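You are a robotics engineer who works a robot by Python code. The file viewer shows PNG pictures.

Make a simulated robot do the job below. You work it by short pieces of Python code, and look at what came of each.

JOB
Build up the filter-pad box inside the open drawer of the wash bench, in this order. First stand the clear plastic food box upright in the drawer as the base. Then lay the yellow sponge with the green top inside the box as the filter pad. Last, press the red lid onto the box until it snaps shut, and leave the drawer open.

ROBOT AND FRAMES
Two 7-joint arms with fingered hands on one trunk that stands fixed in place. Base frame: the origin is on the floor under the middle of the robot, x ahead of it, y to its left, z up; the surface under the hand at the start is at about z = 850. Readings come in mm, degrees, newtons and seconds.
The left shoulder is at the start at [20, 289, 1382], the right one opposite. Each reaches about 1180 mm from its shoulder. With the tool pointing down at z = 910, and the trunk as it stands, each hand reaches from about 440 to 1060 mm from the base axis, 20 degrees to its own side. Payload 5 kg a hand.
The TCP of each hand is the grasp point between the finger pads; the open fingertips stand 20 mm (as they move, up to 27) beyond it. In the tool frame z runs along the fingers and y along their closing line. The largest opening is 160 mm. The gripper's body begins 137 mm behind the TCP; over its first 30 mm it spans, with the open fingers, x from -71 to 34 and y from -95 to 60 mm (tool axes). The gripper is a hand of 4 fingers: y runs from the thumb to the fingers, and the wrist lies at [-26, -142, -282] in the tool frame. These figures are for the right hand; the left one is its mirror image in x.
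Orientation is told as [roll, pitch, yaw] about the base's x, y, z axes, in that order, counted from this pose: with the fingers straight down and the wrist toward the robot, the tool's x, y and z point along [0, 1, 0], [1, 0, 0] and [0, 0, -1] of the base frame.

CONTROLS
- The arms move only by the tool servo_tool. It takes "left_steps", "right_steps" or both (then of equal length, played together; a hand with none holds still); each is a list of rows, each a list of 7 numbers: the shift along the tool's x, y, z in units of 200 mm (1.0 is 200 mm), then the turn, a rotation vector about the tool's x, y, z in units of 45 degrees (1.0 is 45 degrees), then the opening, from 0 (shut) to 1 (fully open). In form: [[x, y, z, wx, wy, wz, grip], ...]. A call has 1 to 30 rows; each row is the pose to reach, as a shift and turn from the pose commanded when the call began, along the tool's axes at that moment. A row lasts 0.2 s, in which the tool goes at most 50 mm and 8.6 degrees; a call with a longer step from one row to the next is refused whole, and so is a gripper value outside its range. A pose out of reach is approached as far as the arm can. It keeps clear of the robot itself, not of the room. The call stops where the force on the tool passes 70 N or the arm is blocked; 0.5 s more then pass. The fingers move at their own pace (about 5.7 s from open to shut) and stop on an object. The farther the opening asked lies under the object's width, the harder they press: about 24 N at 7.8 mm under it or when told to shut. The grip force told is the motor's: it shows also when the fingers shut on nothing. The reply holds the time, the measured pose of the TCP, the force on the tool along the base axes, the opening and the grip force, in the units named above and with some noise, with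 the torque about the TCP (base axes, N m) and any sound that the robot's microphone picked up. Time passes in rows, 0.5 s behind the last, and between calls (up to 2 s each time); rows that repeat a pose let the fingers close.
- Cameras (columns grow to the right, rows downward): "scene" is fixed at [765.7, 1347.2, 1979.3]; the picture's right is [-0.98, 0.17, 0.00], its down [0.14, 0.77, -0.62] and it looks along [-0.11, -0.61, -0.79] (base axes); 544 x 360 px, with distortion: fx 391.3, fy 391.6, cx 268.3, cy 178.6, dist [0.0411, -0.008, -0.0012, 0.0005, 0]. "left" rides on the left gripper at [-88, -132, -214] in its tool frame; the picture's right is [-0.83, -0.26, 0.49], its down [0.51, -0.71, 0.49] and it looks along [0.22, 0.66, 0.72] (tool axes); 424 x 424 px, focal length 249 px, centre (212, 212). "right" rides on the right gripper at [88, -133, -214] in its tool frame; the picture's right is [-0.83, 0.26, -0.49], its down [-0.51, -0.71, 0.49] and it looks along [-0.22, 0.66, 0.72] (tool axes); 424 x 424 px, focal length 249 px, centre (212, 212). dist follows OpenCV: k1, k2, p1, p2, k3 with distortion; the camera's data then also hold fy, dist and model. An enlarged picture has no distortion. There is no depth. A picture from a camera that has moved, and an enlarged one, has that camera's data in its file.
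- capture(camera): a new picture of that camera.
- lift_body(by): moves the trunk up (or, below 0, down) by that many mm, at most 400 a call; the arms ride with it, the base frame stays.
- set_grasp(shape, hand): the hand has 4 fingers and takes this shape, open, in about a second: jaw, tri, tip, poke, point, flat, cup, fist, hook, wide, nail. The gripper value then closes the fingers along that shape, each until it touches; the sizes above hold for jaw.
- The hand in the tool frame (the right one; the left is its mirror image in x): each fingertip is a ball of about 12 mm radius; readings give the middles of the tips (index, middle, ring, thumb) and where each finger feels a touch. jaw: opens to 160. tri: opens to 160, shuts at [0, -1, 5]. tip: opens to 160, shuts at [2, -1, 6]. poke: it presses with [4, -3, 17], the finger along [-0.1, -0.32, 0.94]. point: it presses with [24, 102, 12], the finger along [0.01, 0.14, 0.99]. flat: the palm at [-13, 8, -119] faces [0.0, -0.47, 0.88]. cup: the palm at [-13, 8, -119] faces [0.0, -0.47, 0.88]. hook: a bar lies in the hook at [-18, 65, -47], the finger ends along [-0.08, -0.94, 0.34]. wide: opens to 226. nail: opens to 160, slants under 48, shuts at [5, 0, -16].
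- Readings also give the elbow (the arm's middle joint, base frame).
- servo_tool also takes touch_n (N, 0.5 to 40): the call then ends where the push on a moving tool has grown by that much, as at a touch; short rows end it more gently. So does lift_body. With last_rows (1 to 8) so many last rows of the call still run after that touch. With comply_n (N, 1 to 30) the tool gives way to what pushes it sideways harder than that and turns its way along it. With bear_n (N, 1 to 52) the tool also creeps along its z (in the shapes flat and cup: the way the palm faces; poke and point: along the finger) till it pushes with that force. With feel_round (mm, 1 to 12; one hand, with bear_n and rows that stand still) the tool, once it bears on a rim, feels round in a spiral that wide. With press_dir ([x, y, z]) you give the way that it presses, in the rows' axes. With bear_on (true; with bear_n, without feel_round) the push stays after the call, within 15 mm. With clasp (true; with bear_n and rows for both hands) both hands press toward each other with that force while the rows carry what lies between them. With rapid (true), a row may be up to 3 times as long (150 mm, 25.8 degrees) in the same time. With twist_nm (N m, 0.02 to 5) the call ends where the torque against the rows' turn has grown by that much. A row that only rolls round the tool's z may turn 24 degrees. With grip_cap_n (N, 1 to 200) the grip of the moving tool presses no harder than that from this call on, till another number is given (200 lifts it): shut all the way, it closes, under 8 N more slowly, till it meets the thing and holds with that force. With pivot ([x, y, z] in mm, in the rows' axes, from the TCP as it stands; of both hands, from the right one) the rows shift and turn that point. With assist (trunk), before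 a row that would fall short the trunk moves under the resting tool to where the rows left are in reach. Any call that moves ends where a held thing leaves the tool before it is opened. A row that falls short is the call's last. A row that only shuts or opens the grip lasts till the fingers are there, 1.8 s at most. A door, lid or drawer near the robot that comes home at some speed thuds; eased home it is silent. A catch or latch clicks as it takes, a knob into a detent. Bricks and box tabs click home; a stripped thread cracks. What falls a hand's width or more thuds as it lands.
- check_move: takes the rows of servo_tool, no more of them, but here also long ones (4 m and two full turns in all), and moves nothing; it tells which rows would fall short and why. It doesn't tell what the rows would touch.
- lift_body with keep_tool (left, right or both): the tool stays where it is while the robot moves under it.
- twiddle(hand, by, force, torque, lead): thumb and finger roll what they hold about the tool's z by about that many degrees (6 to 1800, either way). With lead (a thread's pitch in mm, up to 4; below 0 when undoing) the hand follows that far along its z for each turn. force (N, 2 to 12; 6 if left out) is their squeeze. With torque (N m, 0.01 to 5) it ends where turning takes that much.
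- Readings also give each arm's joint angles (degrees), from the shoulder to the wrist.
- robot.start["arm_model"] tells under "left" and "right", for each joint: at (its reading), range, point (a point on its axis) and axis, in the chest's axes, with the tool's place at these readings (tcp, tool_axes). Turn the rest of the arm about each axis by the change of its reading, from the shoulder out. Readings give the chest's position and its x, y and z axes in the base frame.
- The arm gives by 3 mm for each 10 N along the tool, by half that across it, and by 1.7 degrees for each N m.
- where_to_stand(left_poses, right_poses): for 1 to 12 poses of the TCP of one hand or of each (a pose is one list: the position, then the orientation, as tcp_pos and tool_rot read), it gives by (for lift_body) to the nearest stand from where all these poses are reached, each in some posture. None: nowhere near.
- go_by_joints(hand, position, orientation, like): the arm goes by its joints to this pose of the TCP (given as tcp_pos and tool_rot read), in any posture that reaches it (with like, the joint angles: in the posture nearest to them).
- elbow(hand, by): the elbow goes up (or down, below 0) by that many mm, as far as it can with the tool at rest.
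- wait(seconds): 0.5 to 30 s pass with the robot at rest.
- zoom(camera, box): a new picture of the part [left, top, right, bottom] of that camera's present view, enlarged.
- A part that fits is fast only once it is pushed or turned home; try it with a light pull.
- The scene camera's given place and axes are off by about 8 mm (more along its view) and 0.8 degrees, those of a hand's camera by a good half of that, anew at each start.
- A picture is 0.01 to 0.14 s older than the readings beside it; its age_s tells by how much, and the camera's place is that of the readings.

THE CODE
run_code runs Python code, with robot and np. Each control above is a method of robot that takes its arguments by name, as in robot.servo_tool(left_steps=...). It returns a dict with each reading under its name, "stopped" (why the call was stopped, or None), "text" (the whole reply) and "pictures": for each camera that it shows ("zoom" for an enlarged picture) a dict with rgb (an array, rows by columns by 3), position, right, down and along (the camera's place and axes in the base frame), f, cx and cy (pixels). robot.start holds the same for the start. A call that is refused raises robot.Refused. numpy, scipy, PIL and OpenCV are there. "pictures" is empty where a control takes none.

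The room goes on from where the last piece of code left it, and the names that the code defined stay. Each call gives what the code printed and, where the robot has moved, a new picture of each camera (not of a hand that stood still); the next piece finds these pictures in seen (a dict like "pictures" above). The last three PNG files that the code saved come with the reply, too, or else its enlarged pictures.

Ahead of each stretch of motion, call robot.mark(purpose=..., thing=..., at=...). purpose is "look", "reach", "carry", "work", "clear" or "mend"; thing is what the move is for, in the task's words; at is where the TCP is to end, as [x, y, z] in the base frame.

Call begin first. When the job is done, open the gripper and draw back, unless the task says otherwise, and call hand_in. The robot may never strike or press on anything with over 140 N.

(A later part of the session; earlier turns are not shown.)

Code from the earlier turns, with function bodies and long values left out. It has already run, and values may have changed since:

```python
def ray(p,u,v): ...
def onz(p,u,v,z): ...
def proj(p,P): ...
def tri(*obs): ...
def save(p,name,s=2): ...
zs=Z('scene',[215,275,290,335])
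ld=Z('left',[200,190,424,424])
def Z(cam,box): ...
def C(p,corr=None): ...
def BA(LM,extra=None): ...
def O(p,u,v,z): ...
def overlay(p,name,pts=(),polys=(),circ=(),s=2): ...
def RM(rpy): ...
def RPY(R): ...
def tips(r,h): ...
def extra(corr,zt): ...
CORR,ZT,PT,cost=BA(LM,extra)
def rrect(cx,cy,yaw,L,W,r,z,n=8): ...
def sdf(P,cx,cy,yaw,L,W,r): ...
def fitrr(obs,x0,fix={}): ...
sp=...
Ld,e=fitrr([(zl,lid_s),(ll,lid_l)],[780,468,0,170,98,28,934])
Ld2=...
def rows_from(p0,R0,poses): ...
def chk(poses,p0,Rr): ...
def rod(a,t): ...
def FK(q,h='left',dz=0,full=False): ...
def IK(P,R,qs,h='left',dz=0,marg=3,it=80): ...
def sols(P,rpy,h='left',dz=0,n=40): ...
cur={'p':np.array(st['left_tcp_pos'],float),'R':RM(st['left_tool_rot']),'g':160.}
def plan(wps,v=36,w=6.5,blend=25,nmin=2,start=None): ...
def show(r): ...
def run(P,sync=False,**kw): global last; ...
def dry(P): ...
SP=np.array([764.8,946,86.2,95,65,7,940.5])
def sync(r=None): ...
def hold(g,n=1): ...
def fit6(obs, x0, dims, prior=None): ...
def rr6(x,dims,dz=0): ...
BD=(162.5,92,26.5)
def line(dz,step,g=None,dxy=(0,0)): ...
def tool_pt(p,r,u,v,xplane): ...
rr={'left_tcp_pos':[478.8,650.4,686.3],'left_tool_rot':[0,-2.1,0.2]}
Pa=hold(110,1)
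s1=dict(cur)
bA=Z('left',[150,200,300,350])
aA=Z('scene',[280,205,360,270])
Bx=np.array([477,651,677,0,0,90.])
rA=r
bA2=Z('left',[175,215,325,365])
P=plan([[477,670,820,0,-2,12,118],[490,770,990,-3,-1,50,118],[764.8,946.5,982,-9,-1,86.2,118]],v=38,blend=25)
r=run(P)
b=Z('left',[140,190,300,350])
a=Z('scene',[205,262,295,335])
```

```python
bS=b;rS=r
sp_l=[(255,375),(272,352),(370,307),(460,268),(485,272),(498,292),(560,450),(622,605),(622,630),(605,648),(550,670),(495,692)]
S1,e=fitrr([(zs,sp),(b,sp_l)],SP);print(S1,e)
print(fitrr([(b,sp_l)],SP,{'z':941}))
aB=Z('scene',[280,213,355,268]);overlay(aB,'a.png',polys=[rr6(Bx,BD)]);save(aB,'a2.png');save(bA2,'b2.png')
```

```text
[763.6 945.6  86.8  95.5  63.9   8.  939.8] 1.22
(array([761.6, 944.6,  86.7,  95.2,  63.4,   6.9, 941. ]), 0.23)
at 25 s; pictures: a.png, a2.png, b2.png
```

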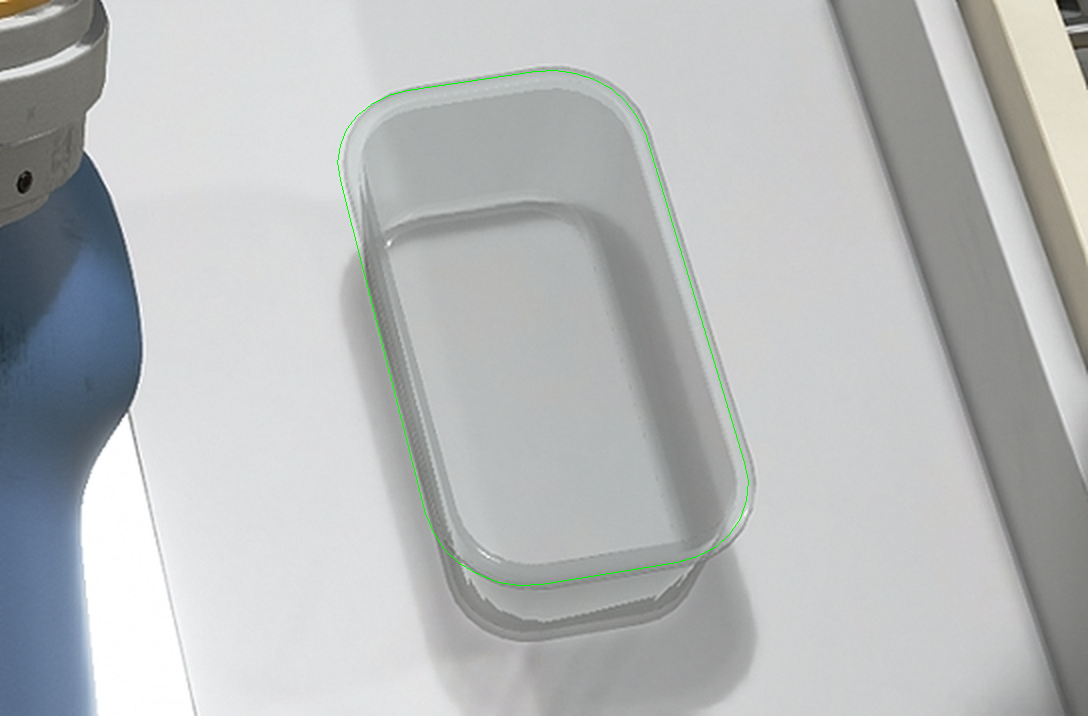

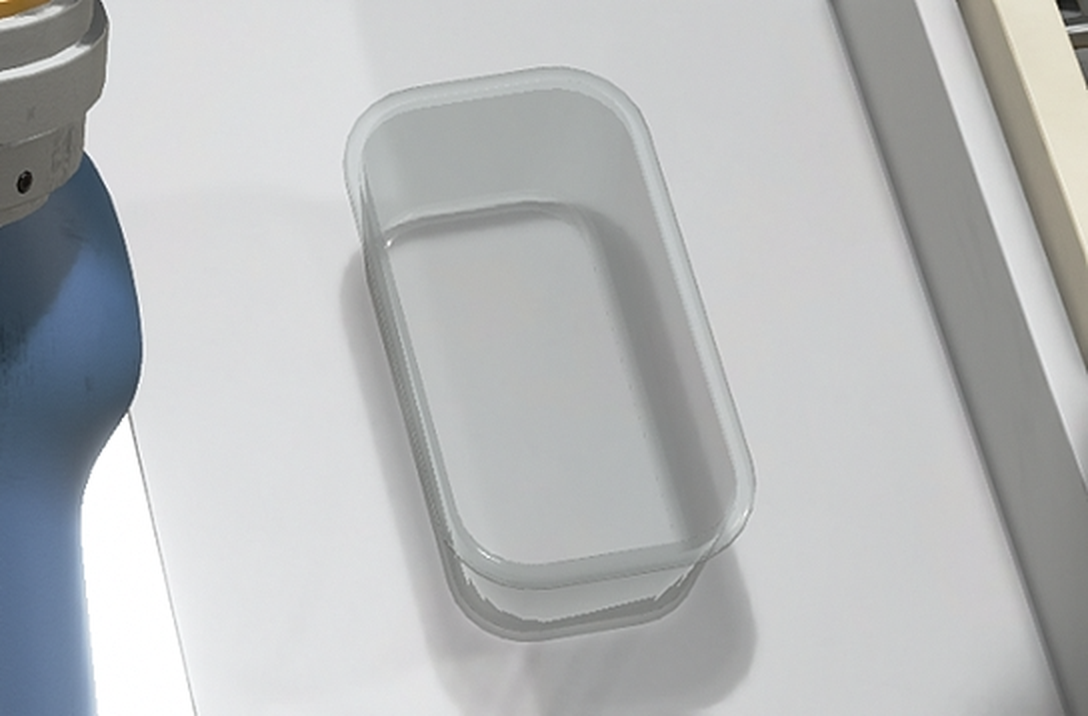

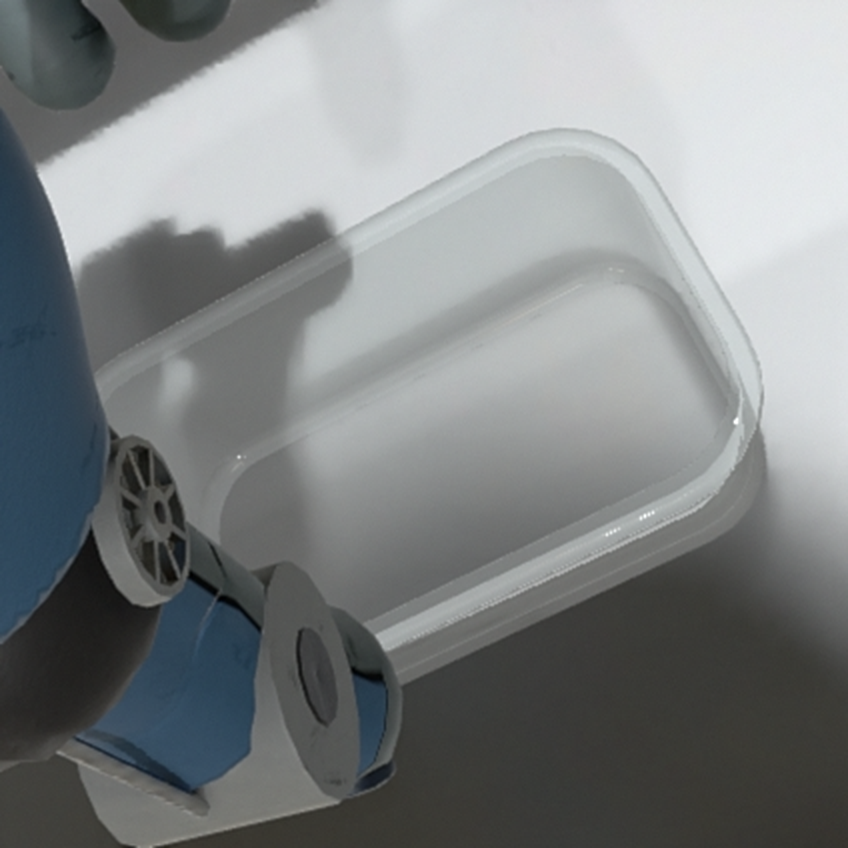

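```python
sync()
P=plan([[762.3,945.3,938.5,-9,-1,86.6,110]],v=15)
r=run(P)
print(tips(r,'left'))
if abs(r['left_tcp_pos'][2]-938.5)<2.5 and not r['stopped']:
    r=run(hold(82,2),grip_cap_n=8)
b=Z('left',[140,170,300,330]);a=Z('scene',[205,262,295,335])
overlay(b,'b.png',polys=[rrect(*S1),rrect(*S1[:6],ZT)],circ=[(t,12) for t in tips(r,'left')])
```

```text
None | time_s: 27.5 ; left_tcp_pos: [764.6, 949.0, 938.7] ; left_tool_rot: [-8.8, -1.0, 86.6] ; left_force: [0.3, 0.6, -0.3] ; left_moment: [-0.01, 0.06, 0.04] ; left_width: 110.9 ; left_grip_force: 0.0 ; left_shape: tri ; left_fingertips: [[-15.0, 67.6, 5.5], [15.0, 68.2, 5.7], [45.8, -11.0, -86.9], [-0.1, -69.8, 5.3]] ; left_joint angles: [95.0, 35.4, -12.1, 31.6, -27.9, -34.9, 75.3] ; left_elbow: [379.4, 555.2, 1377.2] ; left joints allow a turn about the tool's z of: [50.0, 0.0] ; chest position: [12.8, 6.7, 1382.9]
[[ 784.2 1015.6  936.7]
 [ 754.7 1018.   932. ]
 [ 705.4  940.1 1017.4]
 [ 761.4  879.4  932.3]]
None | time_s: 28.9 ; left_tcp_pos: [764.6, 948.9, 938.8] ; left_tool_rot: [-8.8, -1.0, 86.6] ; left_force: [0.8, -0.2, 1.0] ; left_mean force: [0.01, 0.07, 0.39] ; left_moment: [0.01, -0.01, 0.02] ; left_width: 78.6 ; left_grip_force: 2.8 ; left_shape: tri ; left_fingertips: [[-14.8, 50.5, 5.4], [15.0, 51.5, 6.3], [45.3, -10.0, -97.8], [0.7, -51.3, 4.1]] ; left_joint angles: [95.0, 35.4, -12.2, 31.6, -28.0, -34.9, 75.3] ; left_elbow: [379.4, 555.2, 1377.2] ; left joints allow a turn about the tool's z of: [50.0, 0.0] ; chest position: [12.7, 6.7, 1382.9]
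at 29 s; pictures: scene, left, b.png
```

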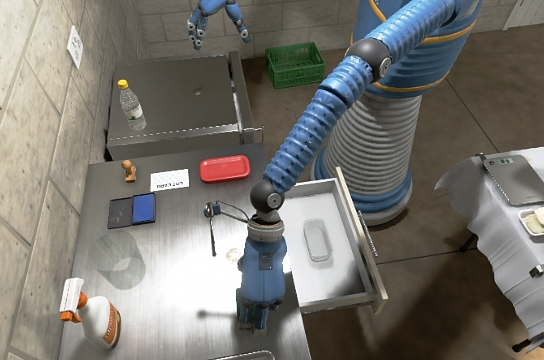

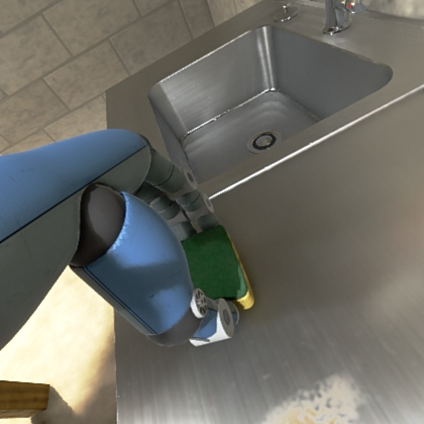

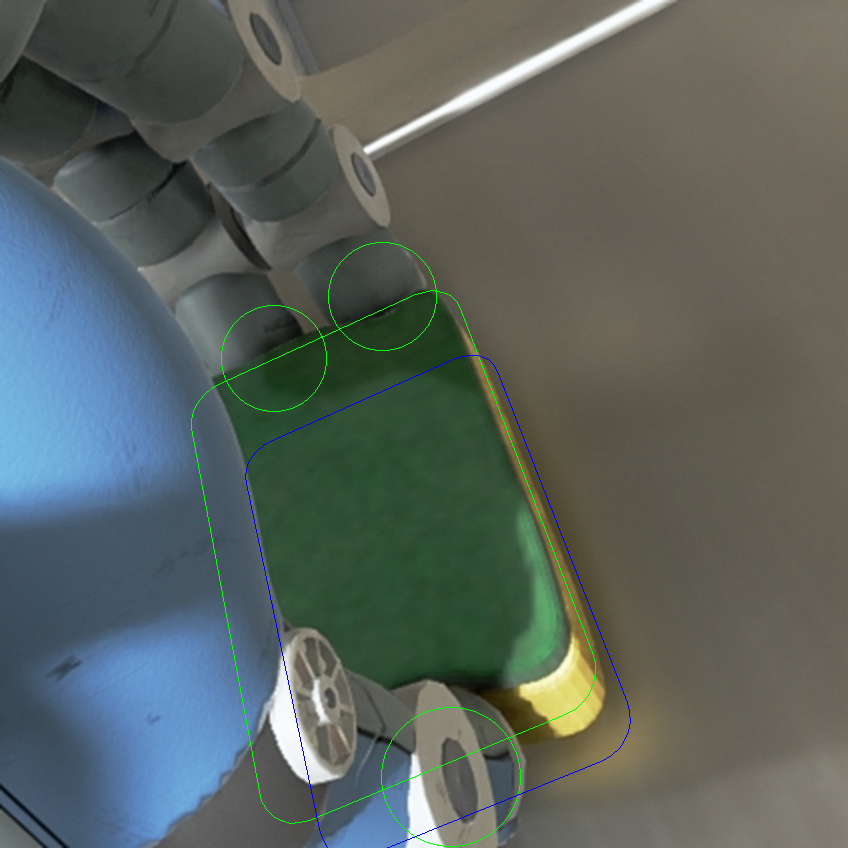

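```python
if 'left' in rA['pictures']:
    pA=dict(rA['pictures']['left']);pA['cam']='left';print('handle end',tri((C(pA),226,113),(C(ld),212,91)))
sync();cur['g']=78
P=plan([[762,947,995,-9,-1,86.6,78],[485,690,995,-9,-1,90,78],[479,651,860,-9,-1,90,78],[479,651,720,-9,-1,90,78]],v=38,blend=22);print(P[:,:3].T);dry(P)
robot.mark(purpose='carry',thing='yellow sponge with the green top',at=[479,651,675])
r=run(P)
b=Z('left',[120,160,330,370]);a=Z('scene',[275,205,365,280])
overlay(b,'b.png',polys=[rr6(Bx,BD)],circ=[(t,12) for t in tips(r,'left')]);overlay(a,'a.png',polys=[rr6(Bx,BD)],circ=[(t,12) for t in tips(r,'left')])
```

```text
[[764.1 762.1 748.  721.4 694.6 667.9 641.1 614.3 587.5 560.8 534.  507.3
  486.6 482.7 481.2 479.8 479.1 479.  479.  479.  479.  479. ]
 [948.5 946.9 934.  909.3 884.5 859.7 834.8 810.  785.1 760.3 735.4 710.5
  687.4 675.3 665.2 655.9 651.4 651.  651.  651.  651.  651. ]
 [949.2 969.9 992.3 995.  995.  995.  995.  995.  995.  995.  995.  994.3
  978.3 944.2 909.2 873.9 837.7 801.2 768.7 744.3 728.1 720. ]]
22 every row is in reach
None | time_s: 34.6 ; left_tcp_pos: [479.1, 650.5, 718.8] ; left_tool_rot: [-9.2, -1.0, 90.2] ; left_force: [-0.2, 0.4, 0.4] ; left_moment: [-0.01, 0.01, 0.01] ; left_width: 76.7 ; left_grip_force: 0.8 ; left_shape: tri ; left_fingertips: [[-15.6, 50.4, 5.6], [14.5, 50.9, 6.6], [44.9, -11.3, -88.7], [0.0, -53.0, 4.8]] ; left_joint angles: [83.1, -10.6, -40.2, 104.2, 1.5, 20.3, 107.2] ; left_elbow: [458.8, 230.2, 1300.3] ; left joints allow a turn about the tool's z of: [360.0, -170.0] ; chest position: [10.8, 3.3, 1381.2]
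at 35 s; pictures: scene, left, b.png, a.png
```

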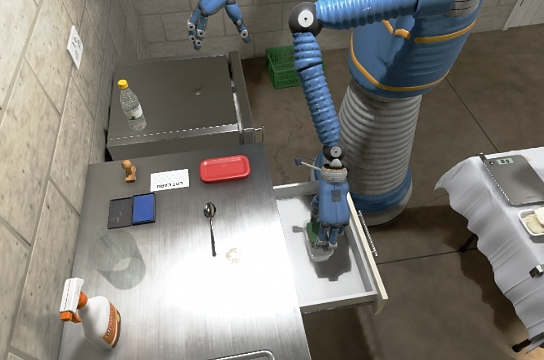

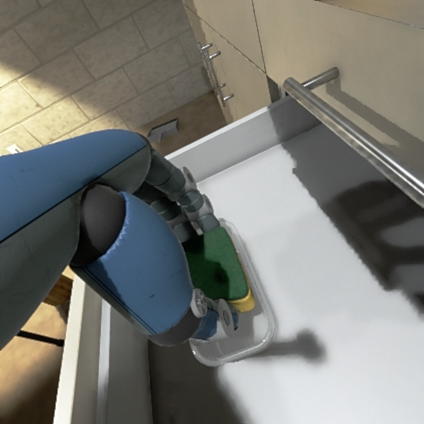

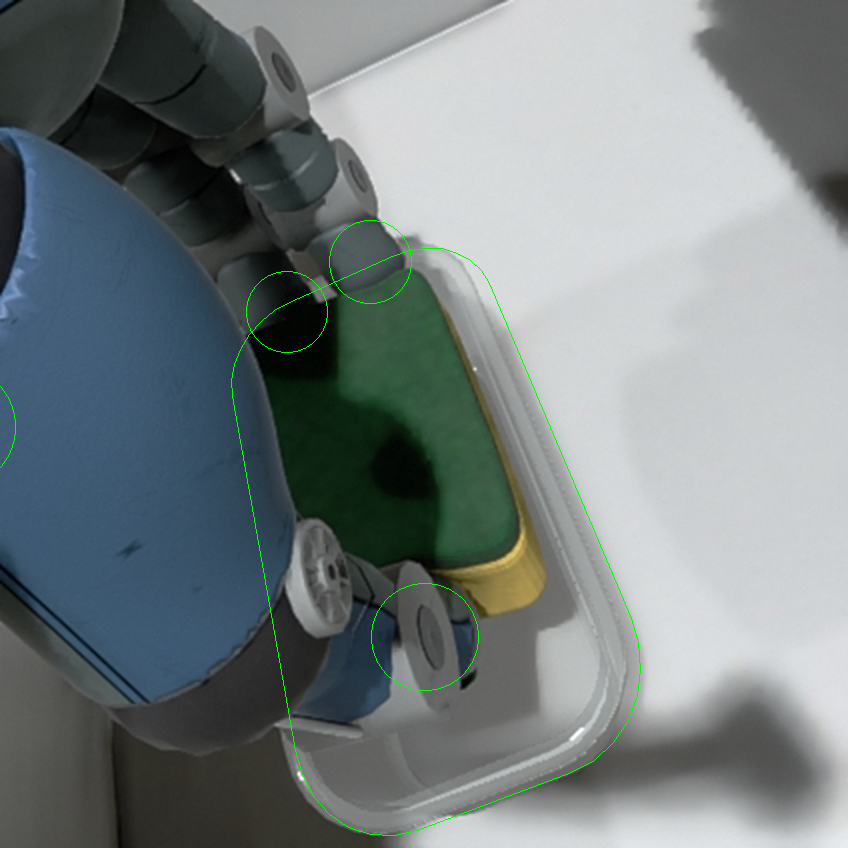

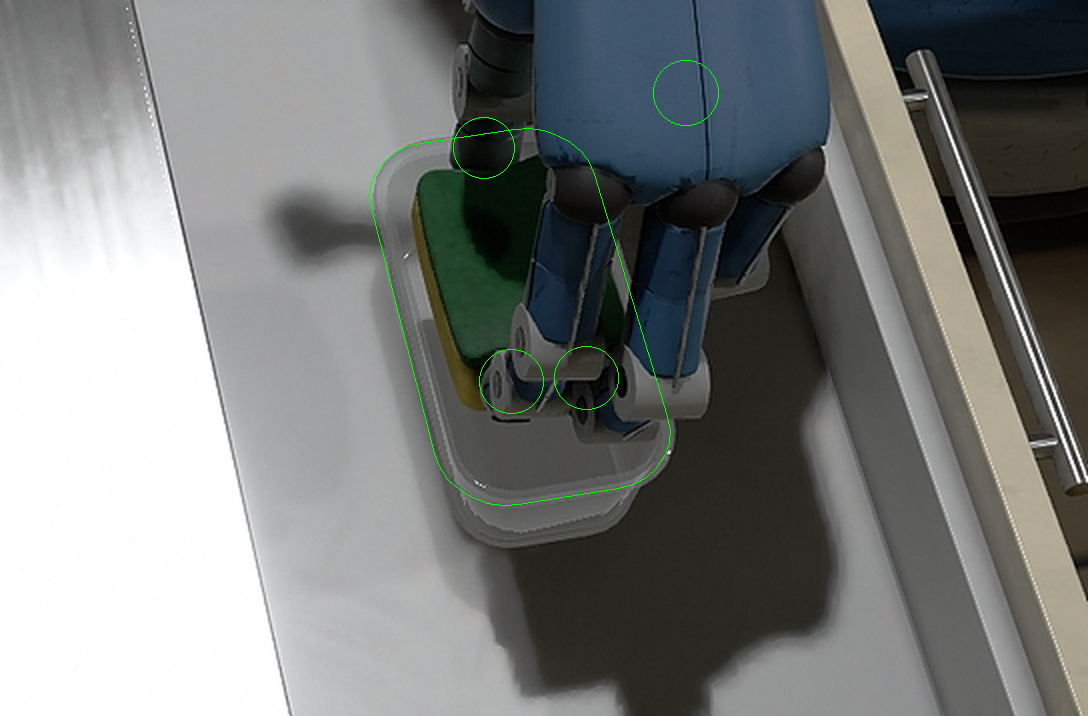

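```python
print('sponge right edge',O(b,440,305,720.5),O(b,517,510,720.5),O(a,417,200,720.5),O(a,460,350,720.5))
P=plan([[478.5,652,682,-9,-1,90,78]],v=10)
r=run(P,touch_n=3)
if r['left_tcp_pos'][2]<688:
    r=run(hold(98,2))
b=Z('left',[120,160,330,370]);a=Z('scene',[275,205,365,280])
overlay(b,'b.png',polys=[rr6(Bx,BD)]);overlay(a,'a.png',polys=[rr6(Bx,BD)])
```

```text
sponge right edge [510.2 674.4 720.5] [510.3 613.5 720.5] [512.9 620.3 720.5] [511.8 686.8 720.5]
stopped in row 7 (left hand): the force on the tool changed by as much as was asked; the commanded pose now lies on the row's line, as far along as the tool got | time_s: 36.9 ; left_tcp_pos: [479.2, 652.2, 685.7] ; left_tool_rot: [-9.1, -1.2, 90.1] ; left_force: [-0.8, -1.0, 1.0] ; left_moment: [0.08, 0.04, -0.02] ; left_width: 76.8 ; left_grip_force: 0.4 ; left_shape: tri ; left_fingertips: [[-15.6, 50.4, 5.6], [14.5, 50.9, 6.6], [44.9, -11.3, -88.7], [0.0, -53.0, 4.8]] ; left_touch: [-, [17.3, 73.9, 2.2], -, -] ; left_joint angles: [79.1, -10.2, -40.5, 100.0, 4.2, 19.3, 106.8] ; left_elbow: [455.0, 231.9, 1270.6] ; left joints allow a turn about the tool's z of: [360.0, -160.0] ; chest position: [10.8, 3.2, 1381.2] ; stopped in row 7 (left hand): the force on the tool changed by as much as was asked; the commanded pose now lies on the row's line, as far along as the tool got
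None | time_s: 39.3 ; left_tcp_pos: [479.5, 655.3, 688.5] ; left_tool_rot: [-9.1, -1.8, 90.5] ; left_force: [-1.0, 1.8, 6.8] ; left_mean force: [-1.31, 0.27, 4.95] ; left_moment: [0.38, 0.04, 0.09] ; left_width: 101.2 ; left_grip_force: 6.7 ; left_shape: tri ; left_fingertips: [[-14.3, 59.9, 6.4], [14.9, 58.9, 6.8], [44.8, -11.1, -87.1], [0.1, -60.2, 3.9]] ; left_touch: [[-23.0, 68.8, 12.5], [17.4, 75.1, 6.7], -, [1.2, -73.6, 4.3]] ; left_joint angles: [79.0, -10.6, -41.0, 100.2, 4.7, 18.9, 106.8] ; left_elbow: [454.7, 230.4, 1275.2] ; left joints allow a turn about the tool's z of: [360.0, -160.0] ; chest position: [11.0, 1.8, 1381.1]
at 39 s; pictures: scene, left, b.png, a.png
```

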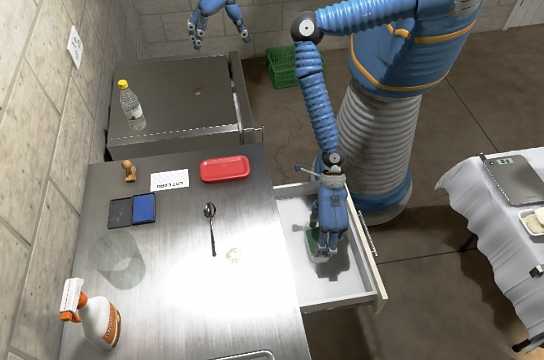

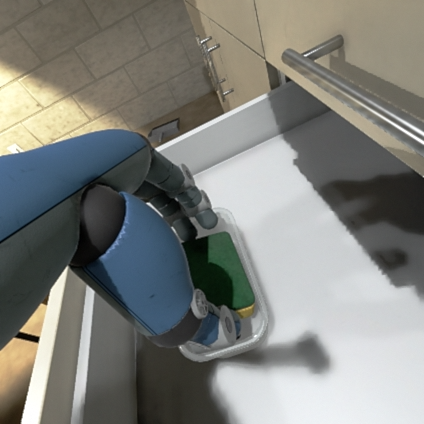

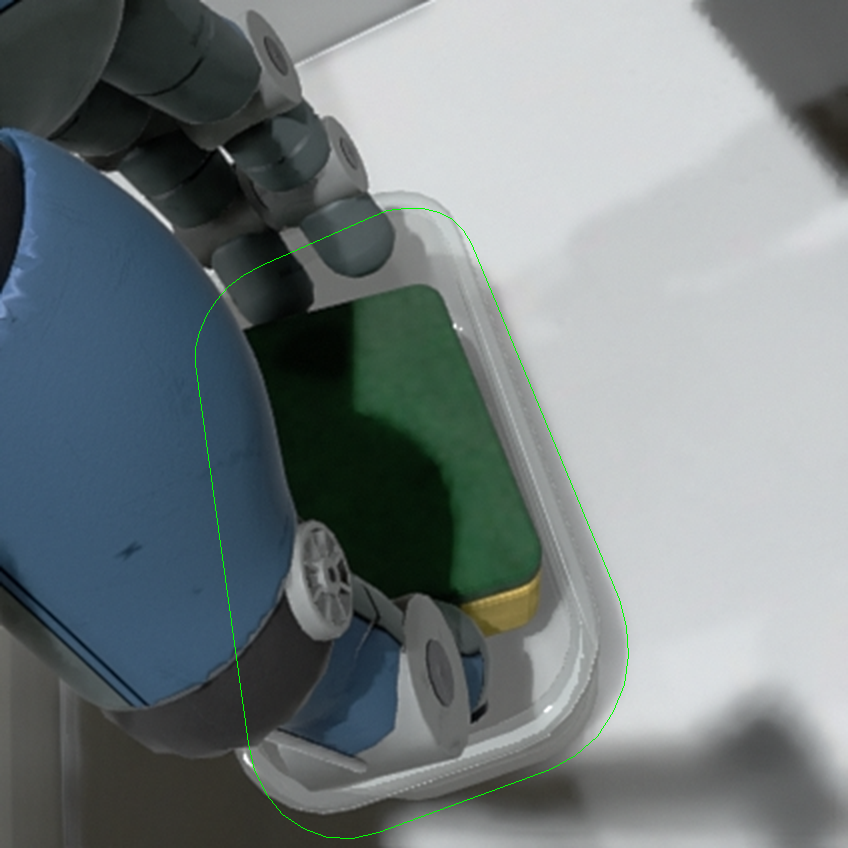

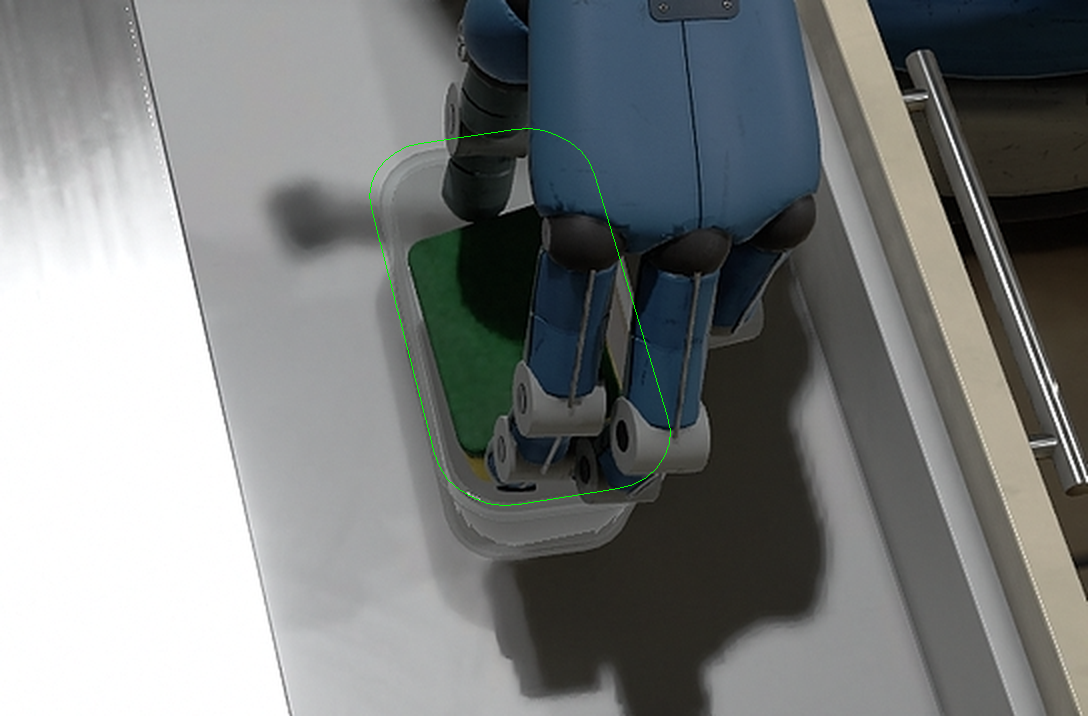

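```python
robot.mark(purpose='clear',thing='yellow sponge with the green top',at=[479,652,770])
P0=hold(84,1);s1=dict(cur);s1['g']=84
P=np.r_[P0,plan([[cur['p'][0],cur['p'][1],770,-9,-1,90,84]],start=s1,v=22)]
r=run(P)
b=Z('left',[150,200,330,380]);a=Z('scene',[280,213,355,268])
overlay(b,'b.png',polys=[rr6(Bx,BD)]);overlay(a,'a.png',polys=[rr6(Bx,BD)]);bB=b;aB2=a
c=Z('scene',[188,145,263,195]);overlay(c,'c.png',polys=[rrect(*Ld)])
```

```text
None | time_s: 41.8 ; left_tcp_pos: [478.8, 652.9, 770.2] ; left_tool_rot: [-9.2, -1.1, 90.2] ; left_force: [0.7, 0.2, -0.1] ; left_moment: [0.02, -0.02, -0.03] ; left_width: 73.1 ; left_grip_force: 1.2 ; left_shape: tri ; left_fingertips: [[-14.7, 47.2, 5.8], [15.0, 47.8, 7.4], [44.7, -11.1, -89.5], [0.1, -53.8, 4.6]] ; left_joint angles: [89.8, -10.1, -39.7, 110.0, -1.4, 21.3, 105.3] ; left_elbow: [464.3, 234.5, 1353.0] ; left joints allow a turn about the tool's z of: [300.0, -170.0] ; chest position: [10.9, 2.8, 1381.9]
at 42 s; pictures: scene, left, b.png, a.png, c.png
```

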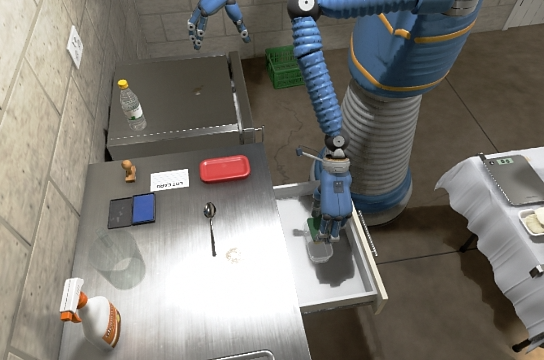

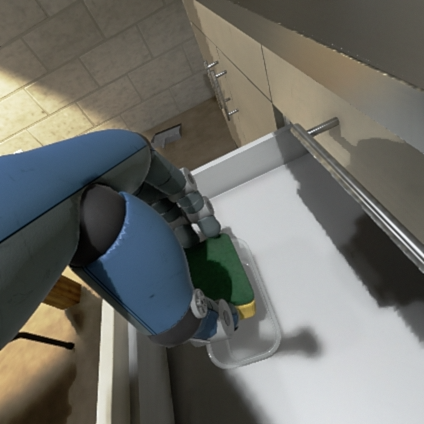

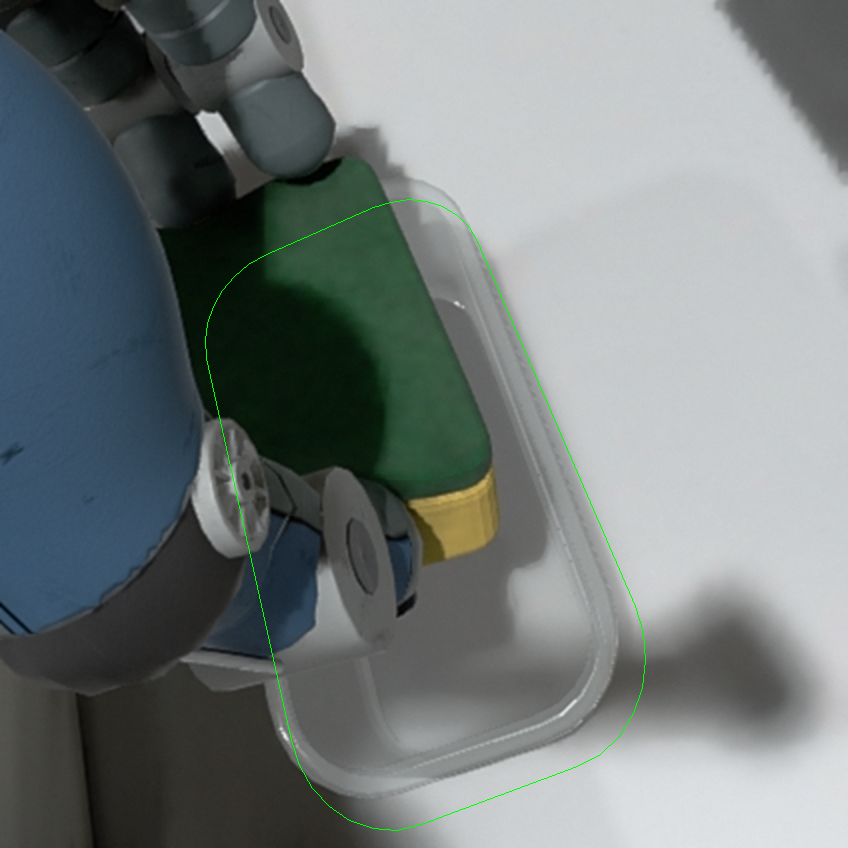

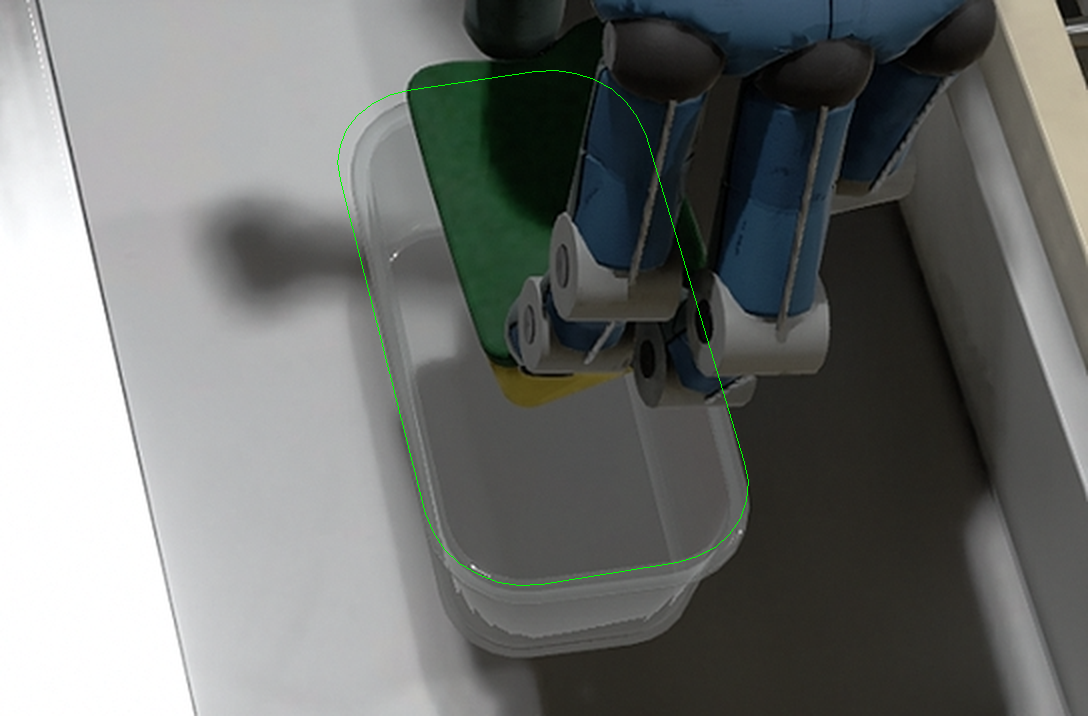

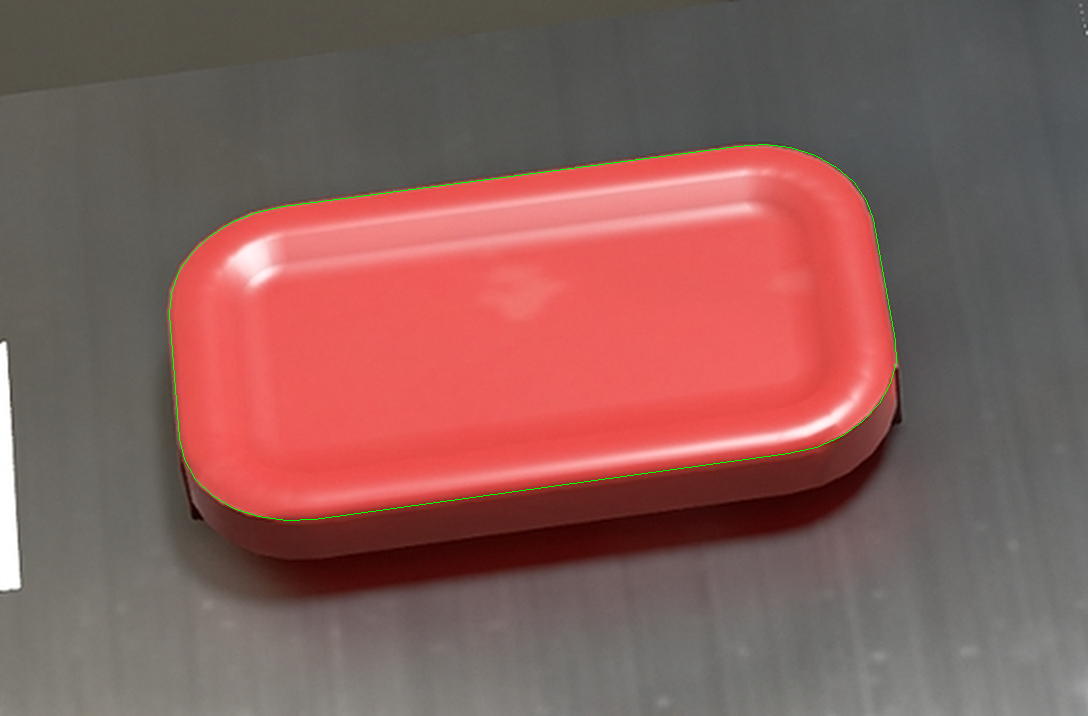

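```python
save(a,'a.png');save(b,'b.png')
ob=[(400,178),(430,184),(460,212),(500,305),(560,455),(612,590),(619,640),(605,700),(565,738),(480,767),(400,793),(350,797),(300,775),(275,730)]
oa=[(405,98),(370,115),(347,150),(344,185),(365,270),(400,420),(432,545),(460,585),(520,604),(600,595),(690,581),(730,560),(750,520),(745,470),(728,410)]
print(fit6([(b,ob,0),(a,oa,0)],Bx,BD))
B2,e=fit6([(b,ob,0),(a,oa,0)],Bx,BD,prior=[100,100,1,.01,.01,100]);print(B2,e)
sl=[(352,157),(375,172),(420,278),(460,365),(488,430),(490,460),(470,482),(430,491),(250,192),(180,228)]
sa=[(430,64),(410,80),(407,100),(440,205),(483,340),(495,360),(560,42),(590,22),(685,200),(705,255)]
print(fit6([(b,sl,0),(a,sa,0)],[478,652,760,0,0,92],(92,64,7)))
```

```text
(array([476.7, 657.2, 680.7,  -0.2,   1.8,  88.6]), 0.99)
[476.5 657.2 679.   -0.    0.   88.3] 1.12
(array([478.9, 654.7, 754.8,   6.2,   4.4,  92.9]), 0.9)
at 42 s; pictures: a.png, b.png
```

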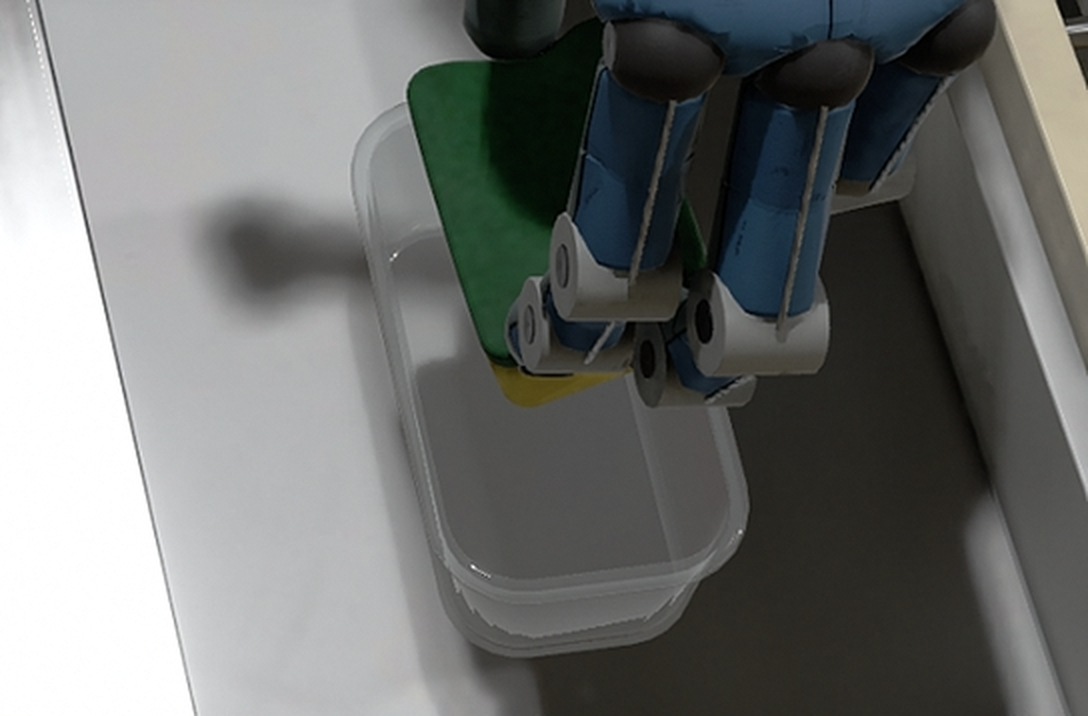

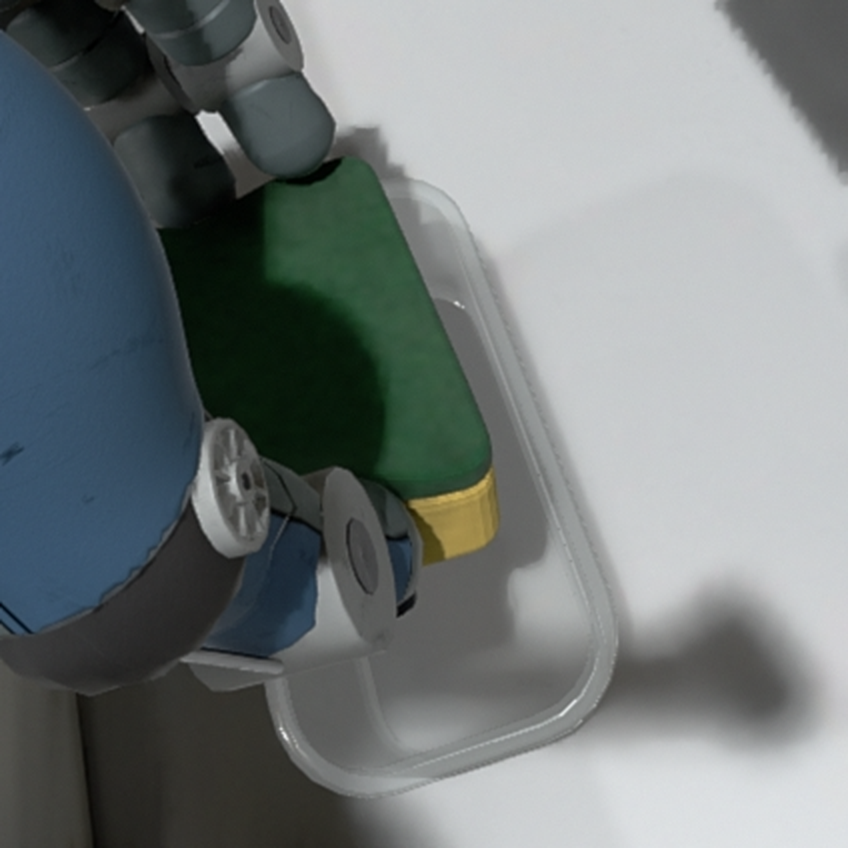

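```python
robot.mark(purpose='mend',thing='yellow sponge with the green top',at=[478,656,703])
P=plan([[478.1,655.5,735,-9,-1,85.6,84],[478.1,655.5,703,-9,-1,85.6,84]],v=14,w=3,blend=6)
r=run(P)
r=run(hold(110,2))
b=Z('left',[150,180,330,360]);a=Z('scene',[280,213,355,268])
overlay(b,'b.png',polys=[rr6(B2,BD),rr6([476.5,657,652,0,0,88.3],(95,64,7))]);overlay(a,'a.png',polys=[rr6(B2,BD),rr6([476.5,657,652,0,0,88.3],(95,64,7))])
```

```text
None | time_s: 43.9 ; left_tcp_pos: [479.1, 655.3, 703.0] ; left_tool_rot: [-9.2, -0.8, 85.4] ; left_force: [0.1, 0.1, 0.0] ; left_moment: [0.01, 0.03, -0.02] ; left_width: 73.1 ; left_grip_force: 0.6 ; left_shape: tri ; left_fingertips: [[-14.7, 47.2, 5.8], [15.0, 47.8, 7.4], [44.7, -11.1, -89.5], [0.1, -53.8, 4.6]] ; left_joint angles: [80.6, -9.3, -40.7, 103.0, 1.3, 24.6, 104.4] ; left_elbow: [459.5, 237.5, 1286.6] ; left joints allow a turn about the tool's z of: [360.0, -170.0] ; chest position: [10.9, 2.8, 1381.6]
None | time_s: 45.0 ; left_tcp_pos: [478.9, 655.6, 703.4] ; left_tool_rot: [-9.2, -0.8, 85.5] ; left_force: [-0.2, 0.3, -0.1] ; left_mean force: [0.07, 0.28, 0.17] ; left_moment: [-0.03, 0.01, -0.01] ; left_width: 110.4 ; left_grip_force: 0.1 ; left_shape: tri ; left_fingertips: [[-14.8, 67.2, 6.0], [15.5, 67.9, 5.8], [45.0, -10.8, -86.5], [0.2, -68.8, 5.1]] ; left_touch: [-, -, -, [0.2, -75.8, 19.3]] ; left_joint angles: [80.7, -9.3, -40.7, 103.0, 1.2, 24.6, 104.3] ; left_elbow: [459.5, 237.5, 1286.6] ; left joints allow a turn about the tool's z of: [360.0, -170.0] ; chest position: [10.8, 2.9, 1381.6]
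at 45 s; pictures: scene, left, b.png, a.png
```

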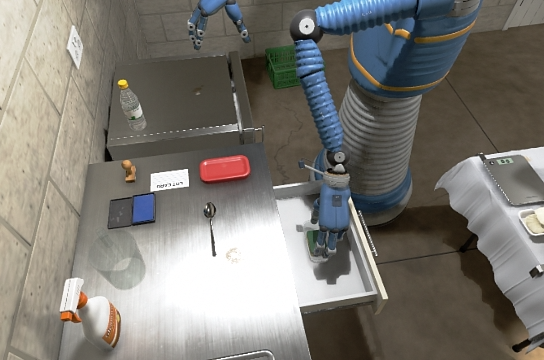

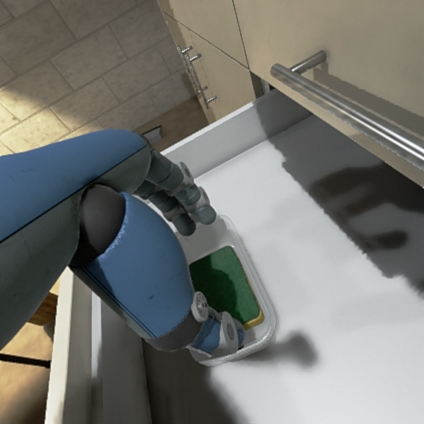

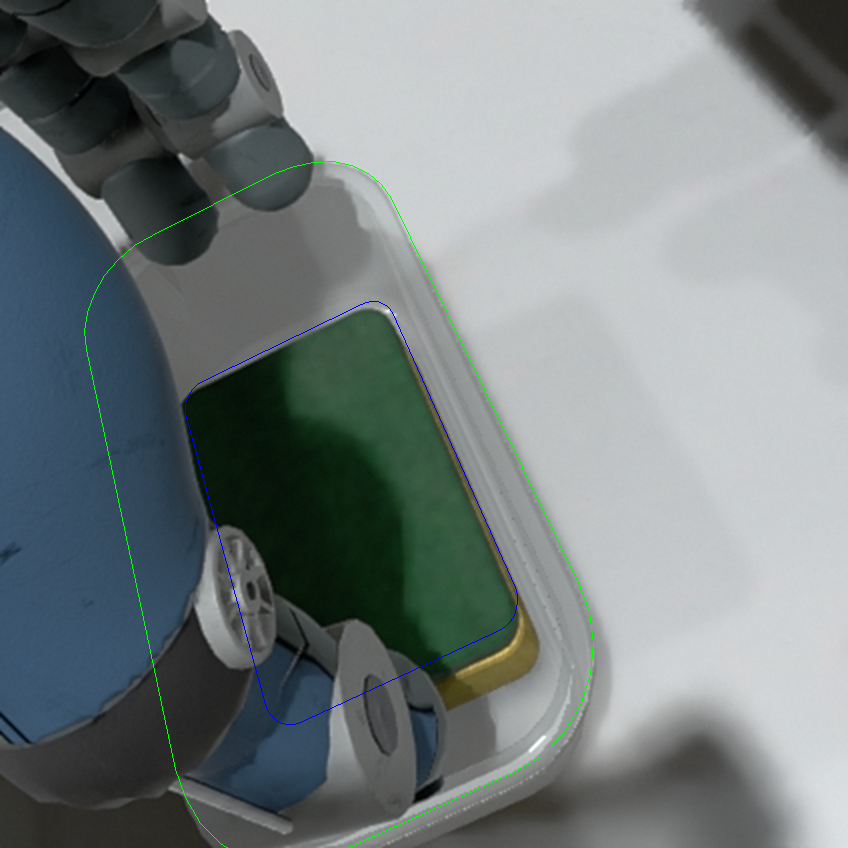

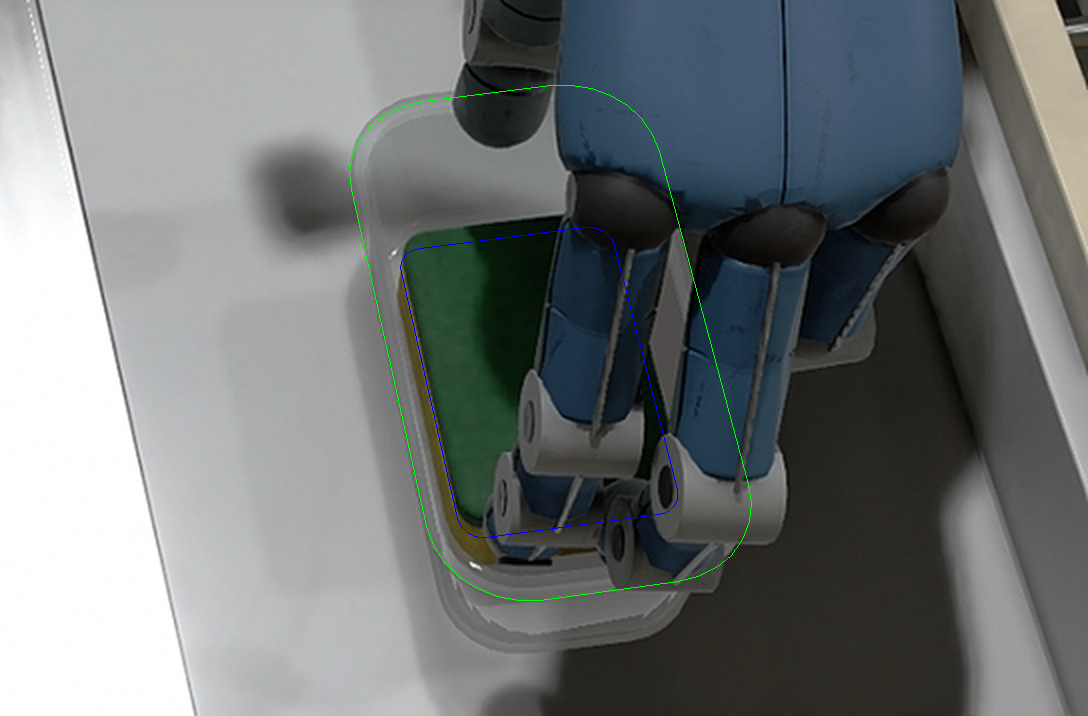

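```python
P=plan([[478,655.5,770,-8,-1,86,110],[535,600,1000,-2,0,89,120],[781.4,471.8,982,0,0,90,120]],v=38,blend=24);print(P[:,:3].T);dry(np.r_[P,[[781.4,471.8,936,0,0,90,120]]])
robot.mark(purpose='reach',thing='red lid',at=[781.4,471.8,937])
r=run(P)
b=Z('left',[130,180,330,380]);a=Z('scene',[280,213,355,268]);c=Z('scene',[180,125,275,195])
overlay(b,'b.png',polys=[rrect(*Ld),rrect(*Ld2)],circ=[(t,12) for t in tips(r,'left')]);save(a,'a.png');overlay(c,'c.png',polys=[rrect(*Ld)],circ=[(t,12) for t in tips(r,'left')])
aBox=a;bL=b;rL=r
```

```text
[[478.1 478.2 479.7 485.7 494.  502.5 511.  519.5 528.8 550.  581.8 613.9
  646.  678.  710.1 738.6 760.  774.3 781.4]
 [655.5 655.4 653.9 648.  639.9 631.7 623.4 615.1 606.4 592.6 575.6 559.
  542.3 525.6 508.9 494.1 482.9 475.5 471.8]
 [713.4 734.1 765.  800.2 834.6 868.8 903.  937.3 971.2 995.2 996.6 994.2
  991.9 989.6 987.2 985.1 983.6 982.5 982. ]]
20 every row is in reach
None | time_s: 49.2 ; left_tcp_pos: [782.4, 471.6, 984.2] ; left_tool_rot: [0.1, -0.2, 90.2] ; left_force: [0.9, -0.3, -0.1] ; left_moment: [0.05, 0.08, -0.02] ; left_width: 120.5 ; left_grip_force: 0.1 ; left_shape: tri ; left_fingertips: [[-15.4, 73.0, 6.9], [14.4, 72.2, 6.1], [44.4, -11.5, -85.6], [0.7, -73.4, 5.0]] ; left_joint angles: [112.4, -13.7, -26.3, 73.1, -11.4, -43.6, 100.3] ; left_elbow: [434.8, 195.6, 1519.7] ; left joints allow a turn about the tool's z of: [90.0, -50.0] ; chest position: [12.7, 1.6, 1381.4]
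at 49 s; pictures: scene, left, b.png, a.png, c.png
```

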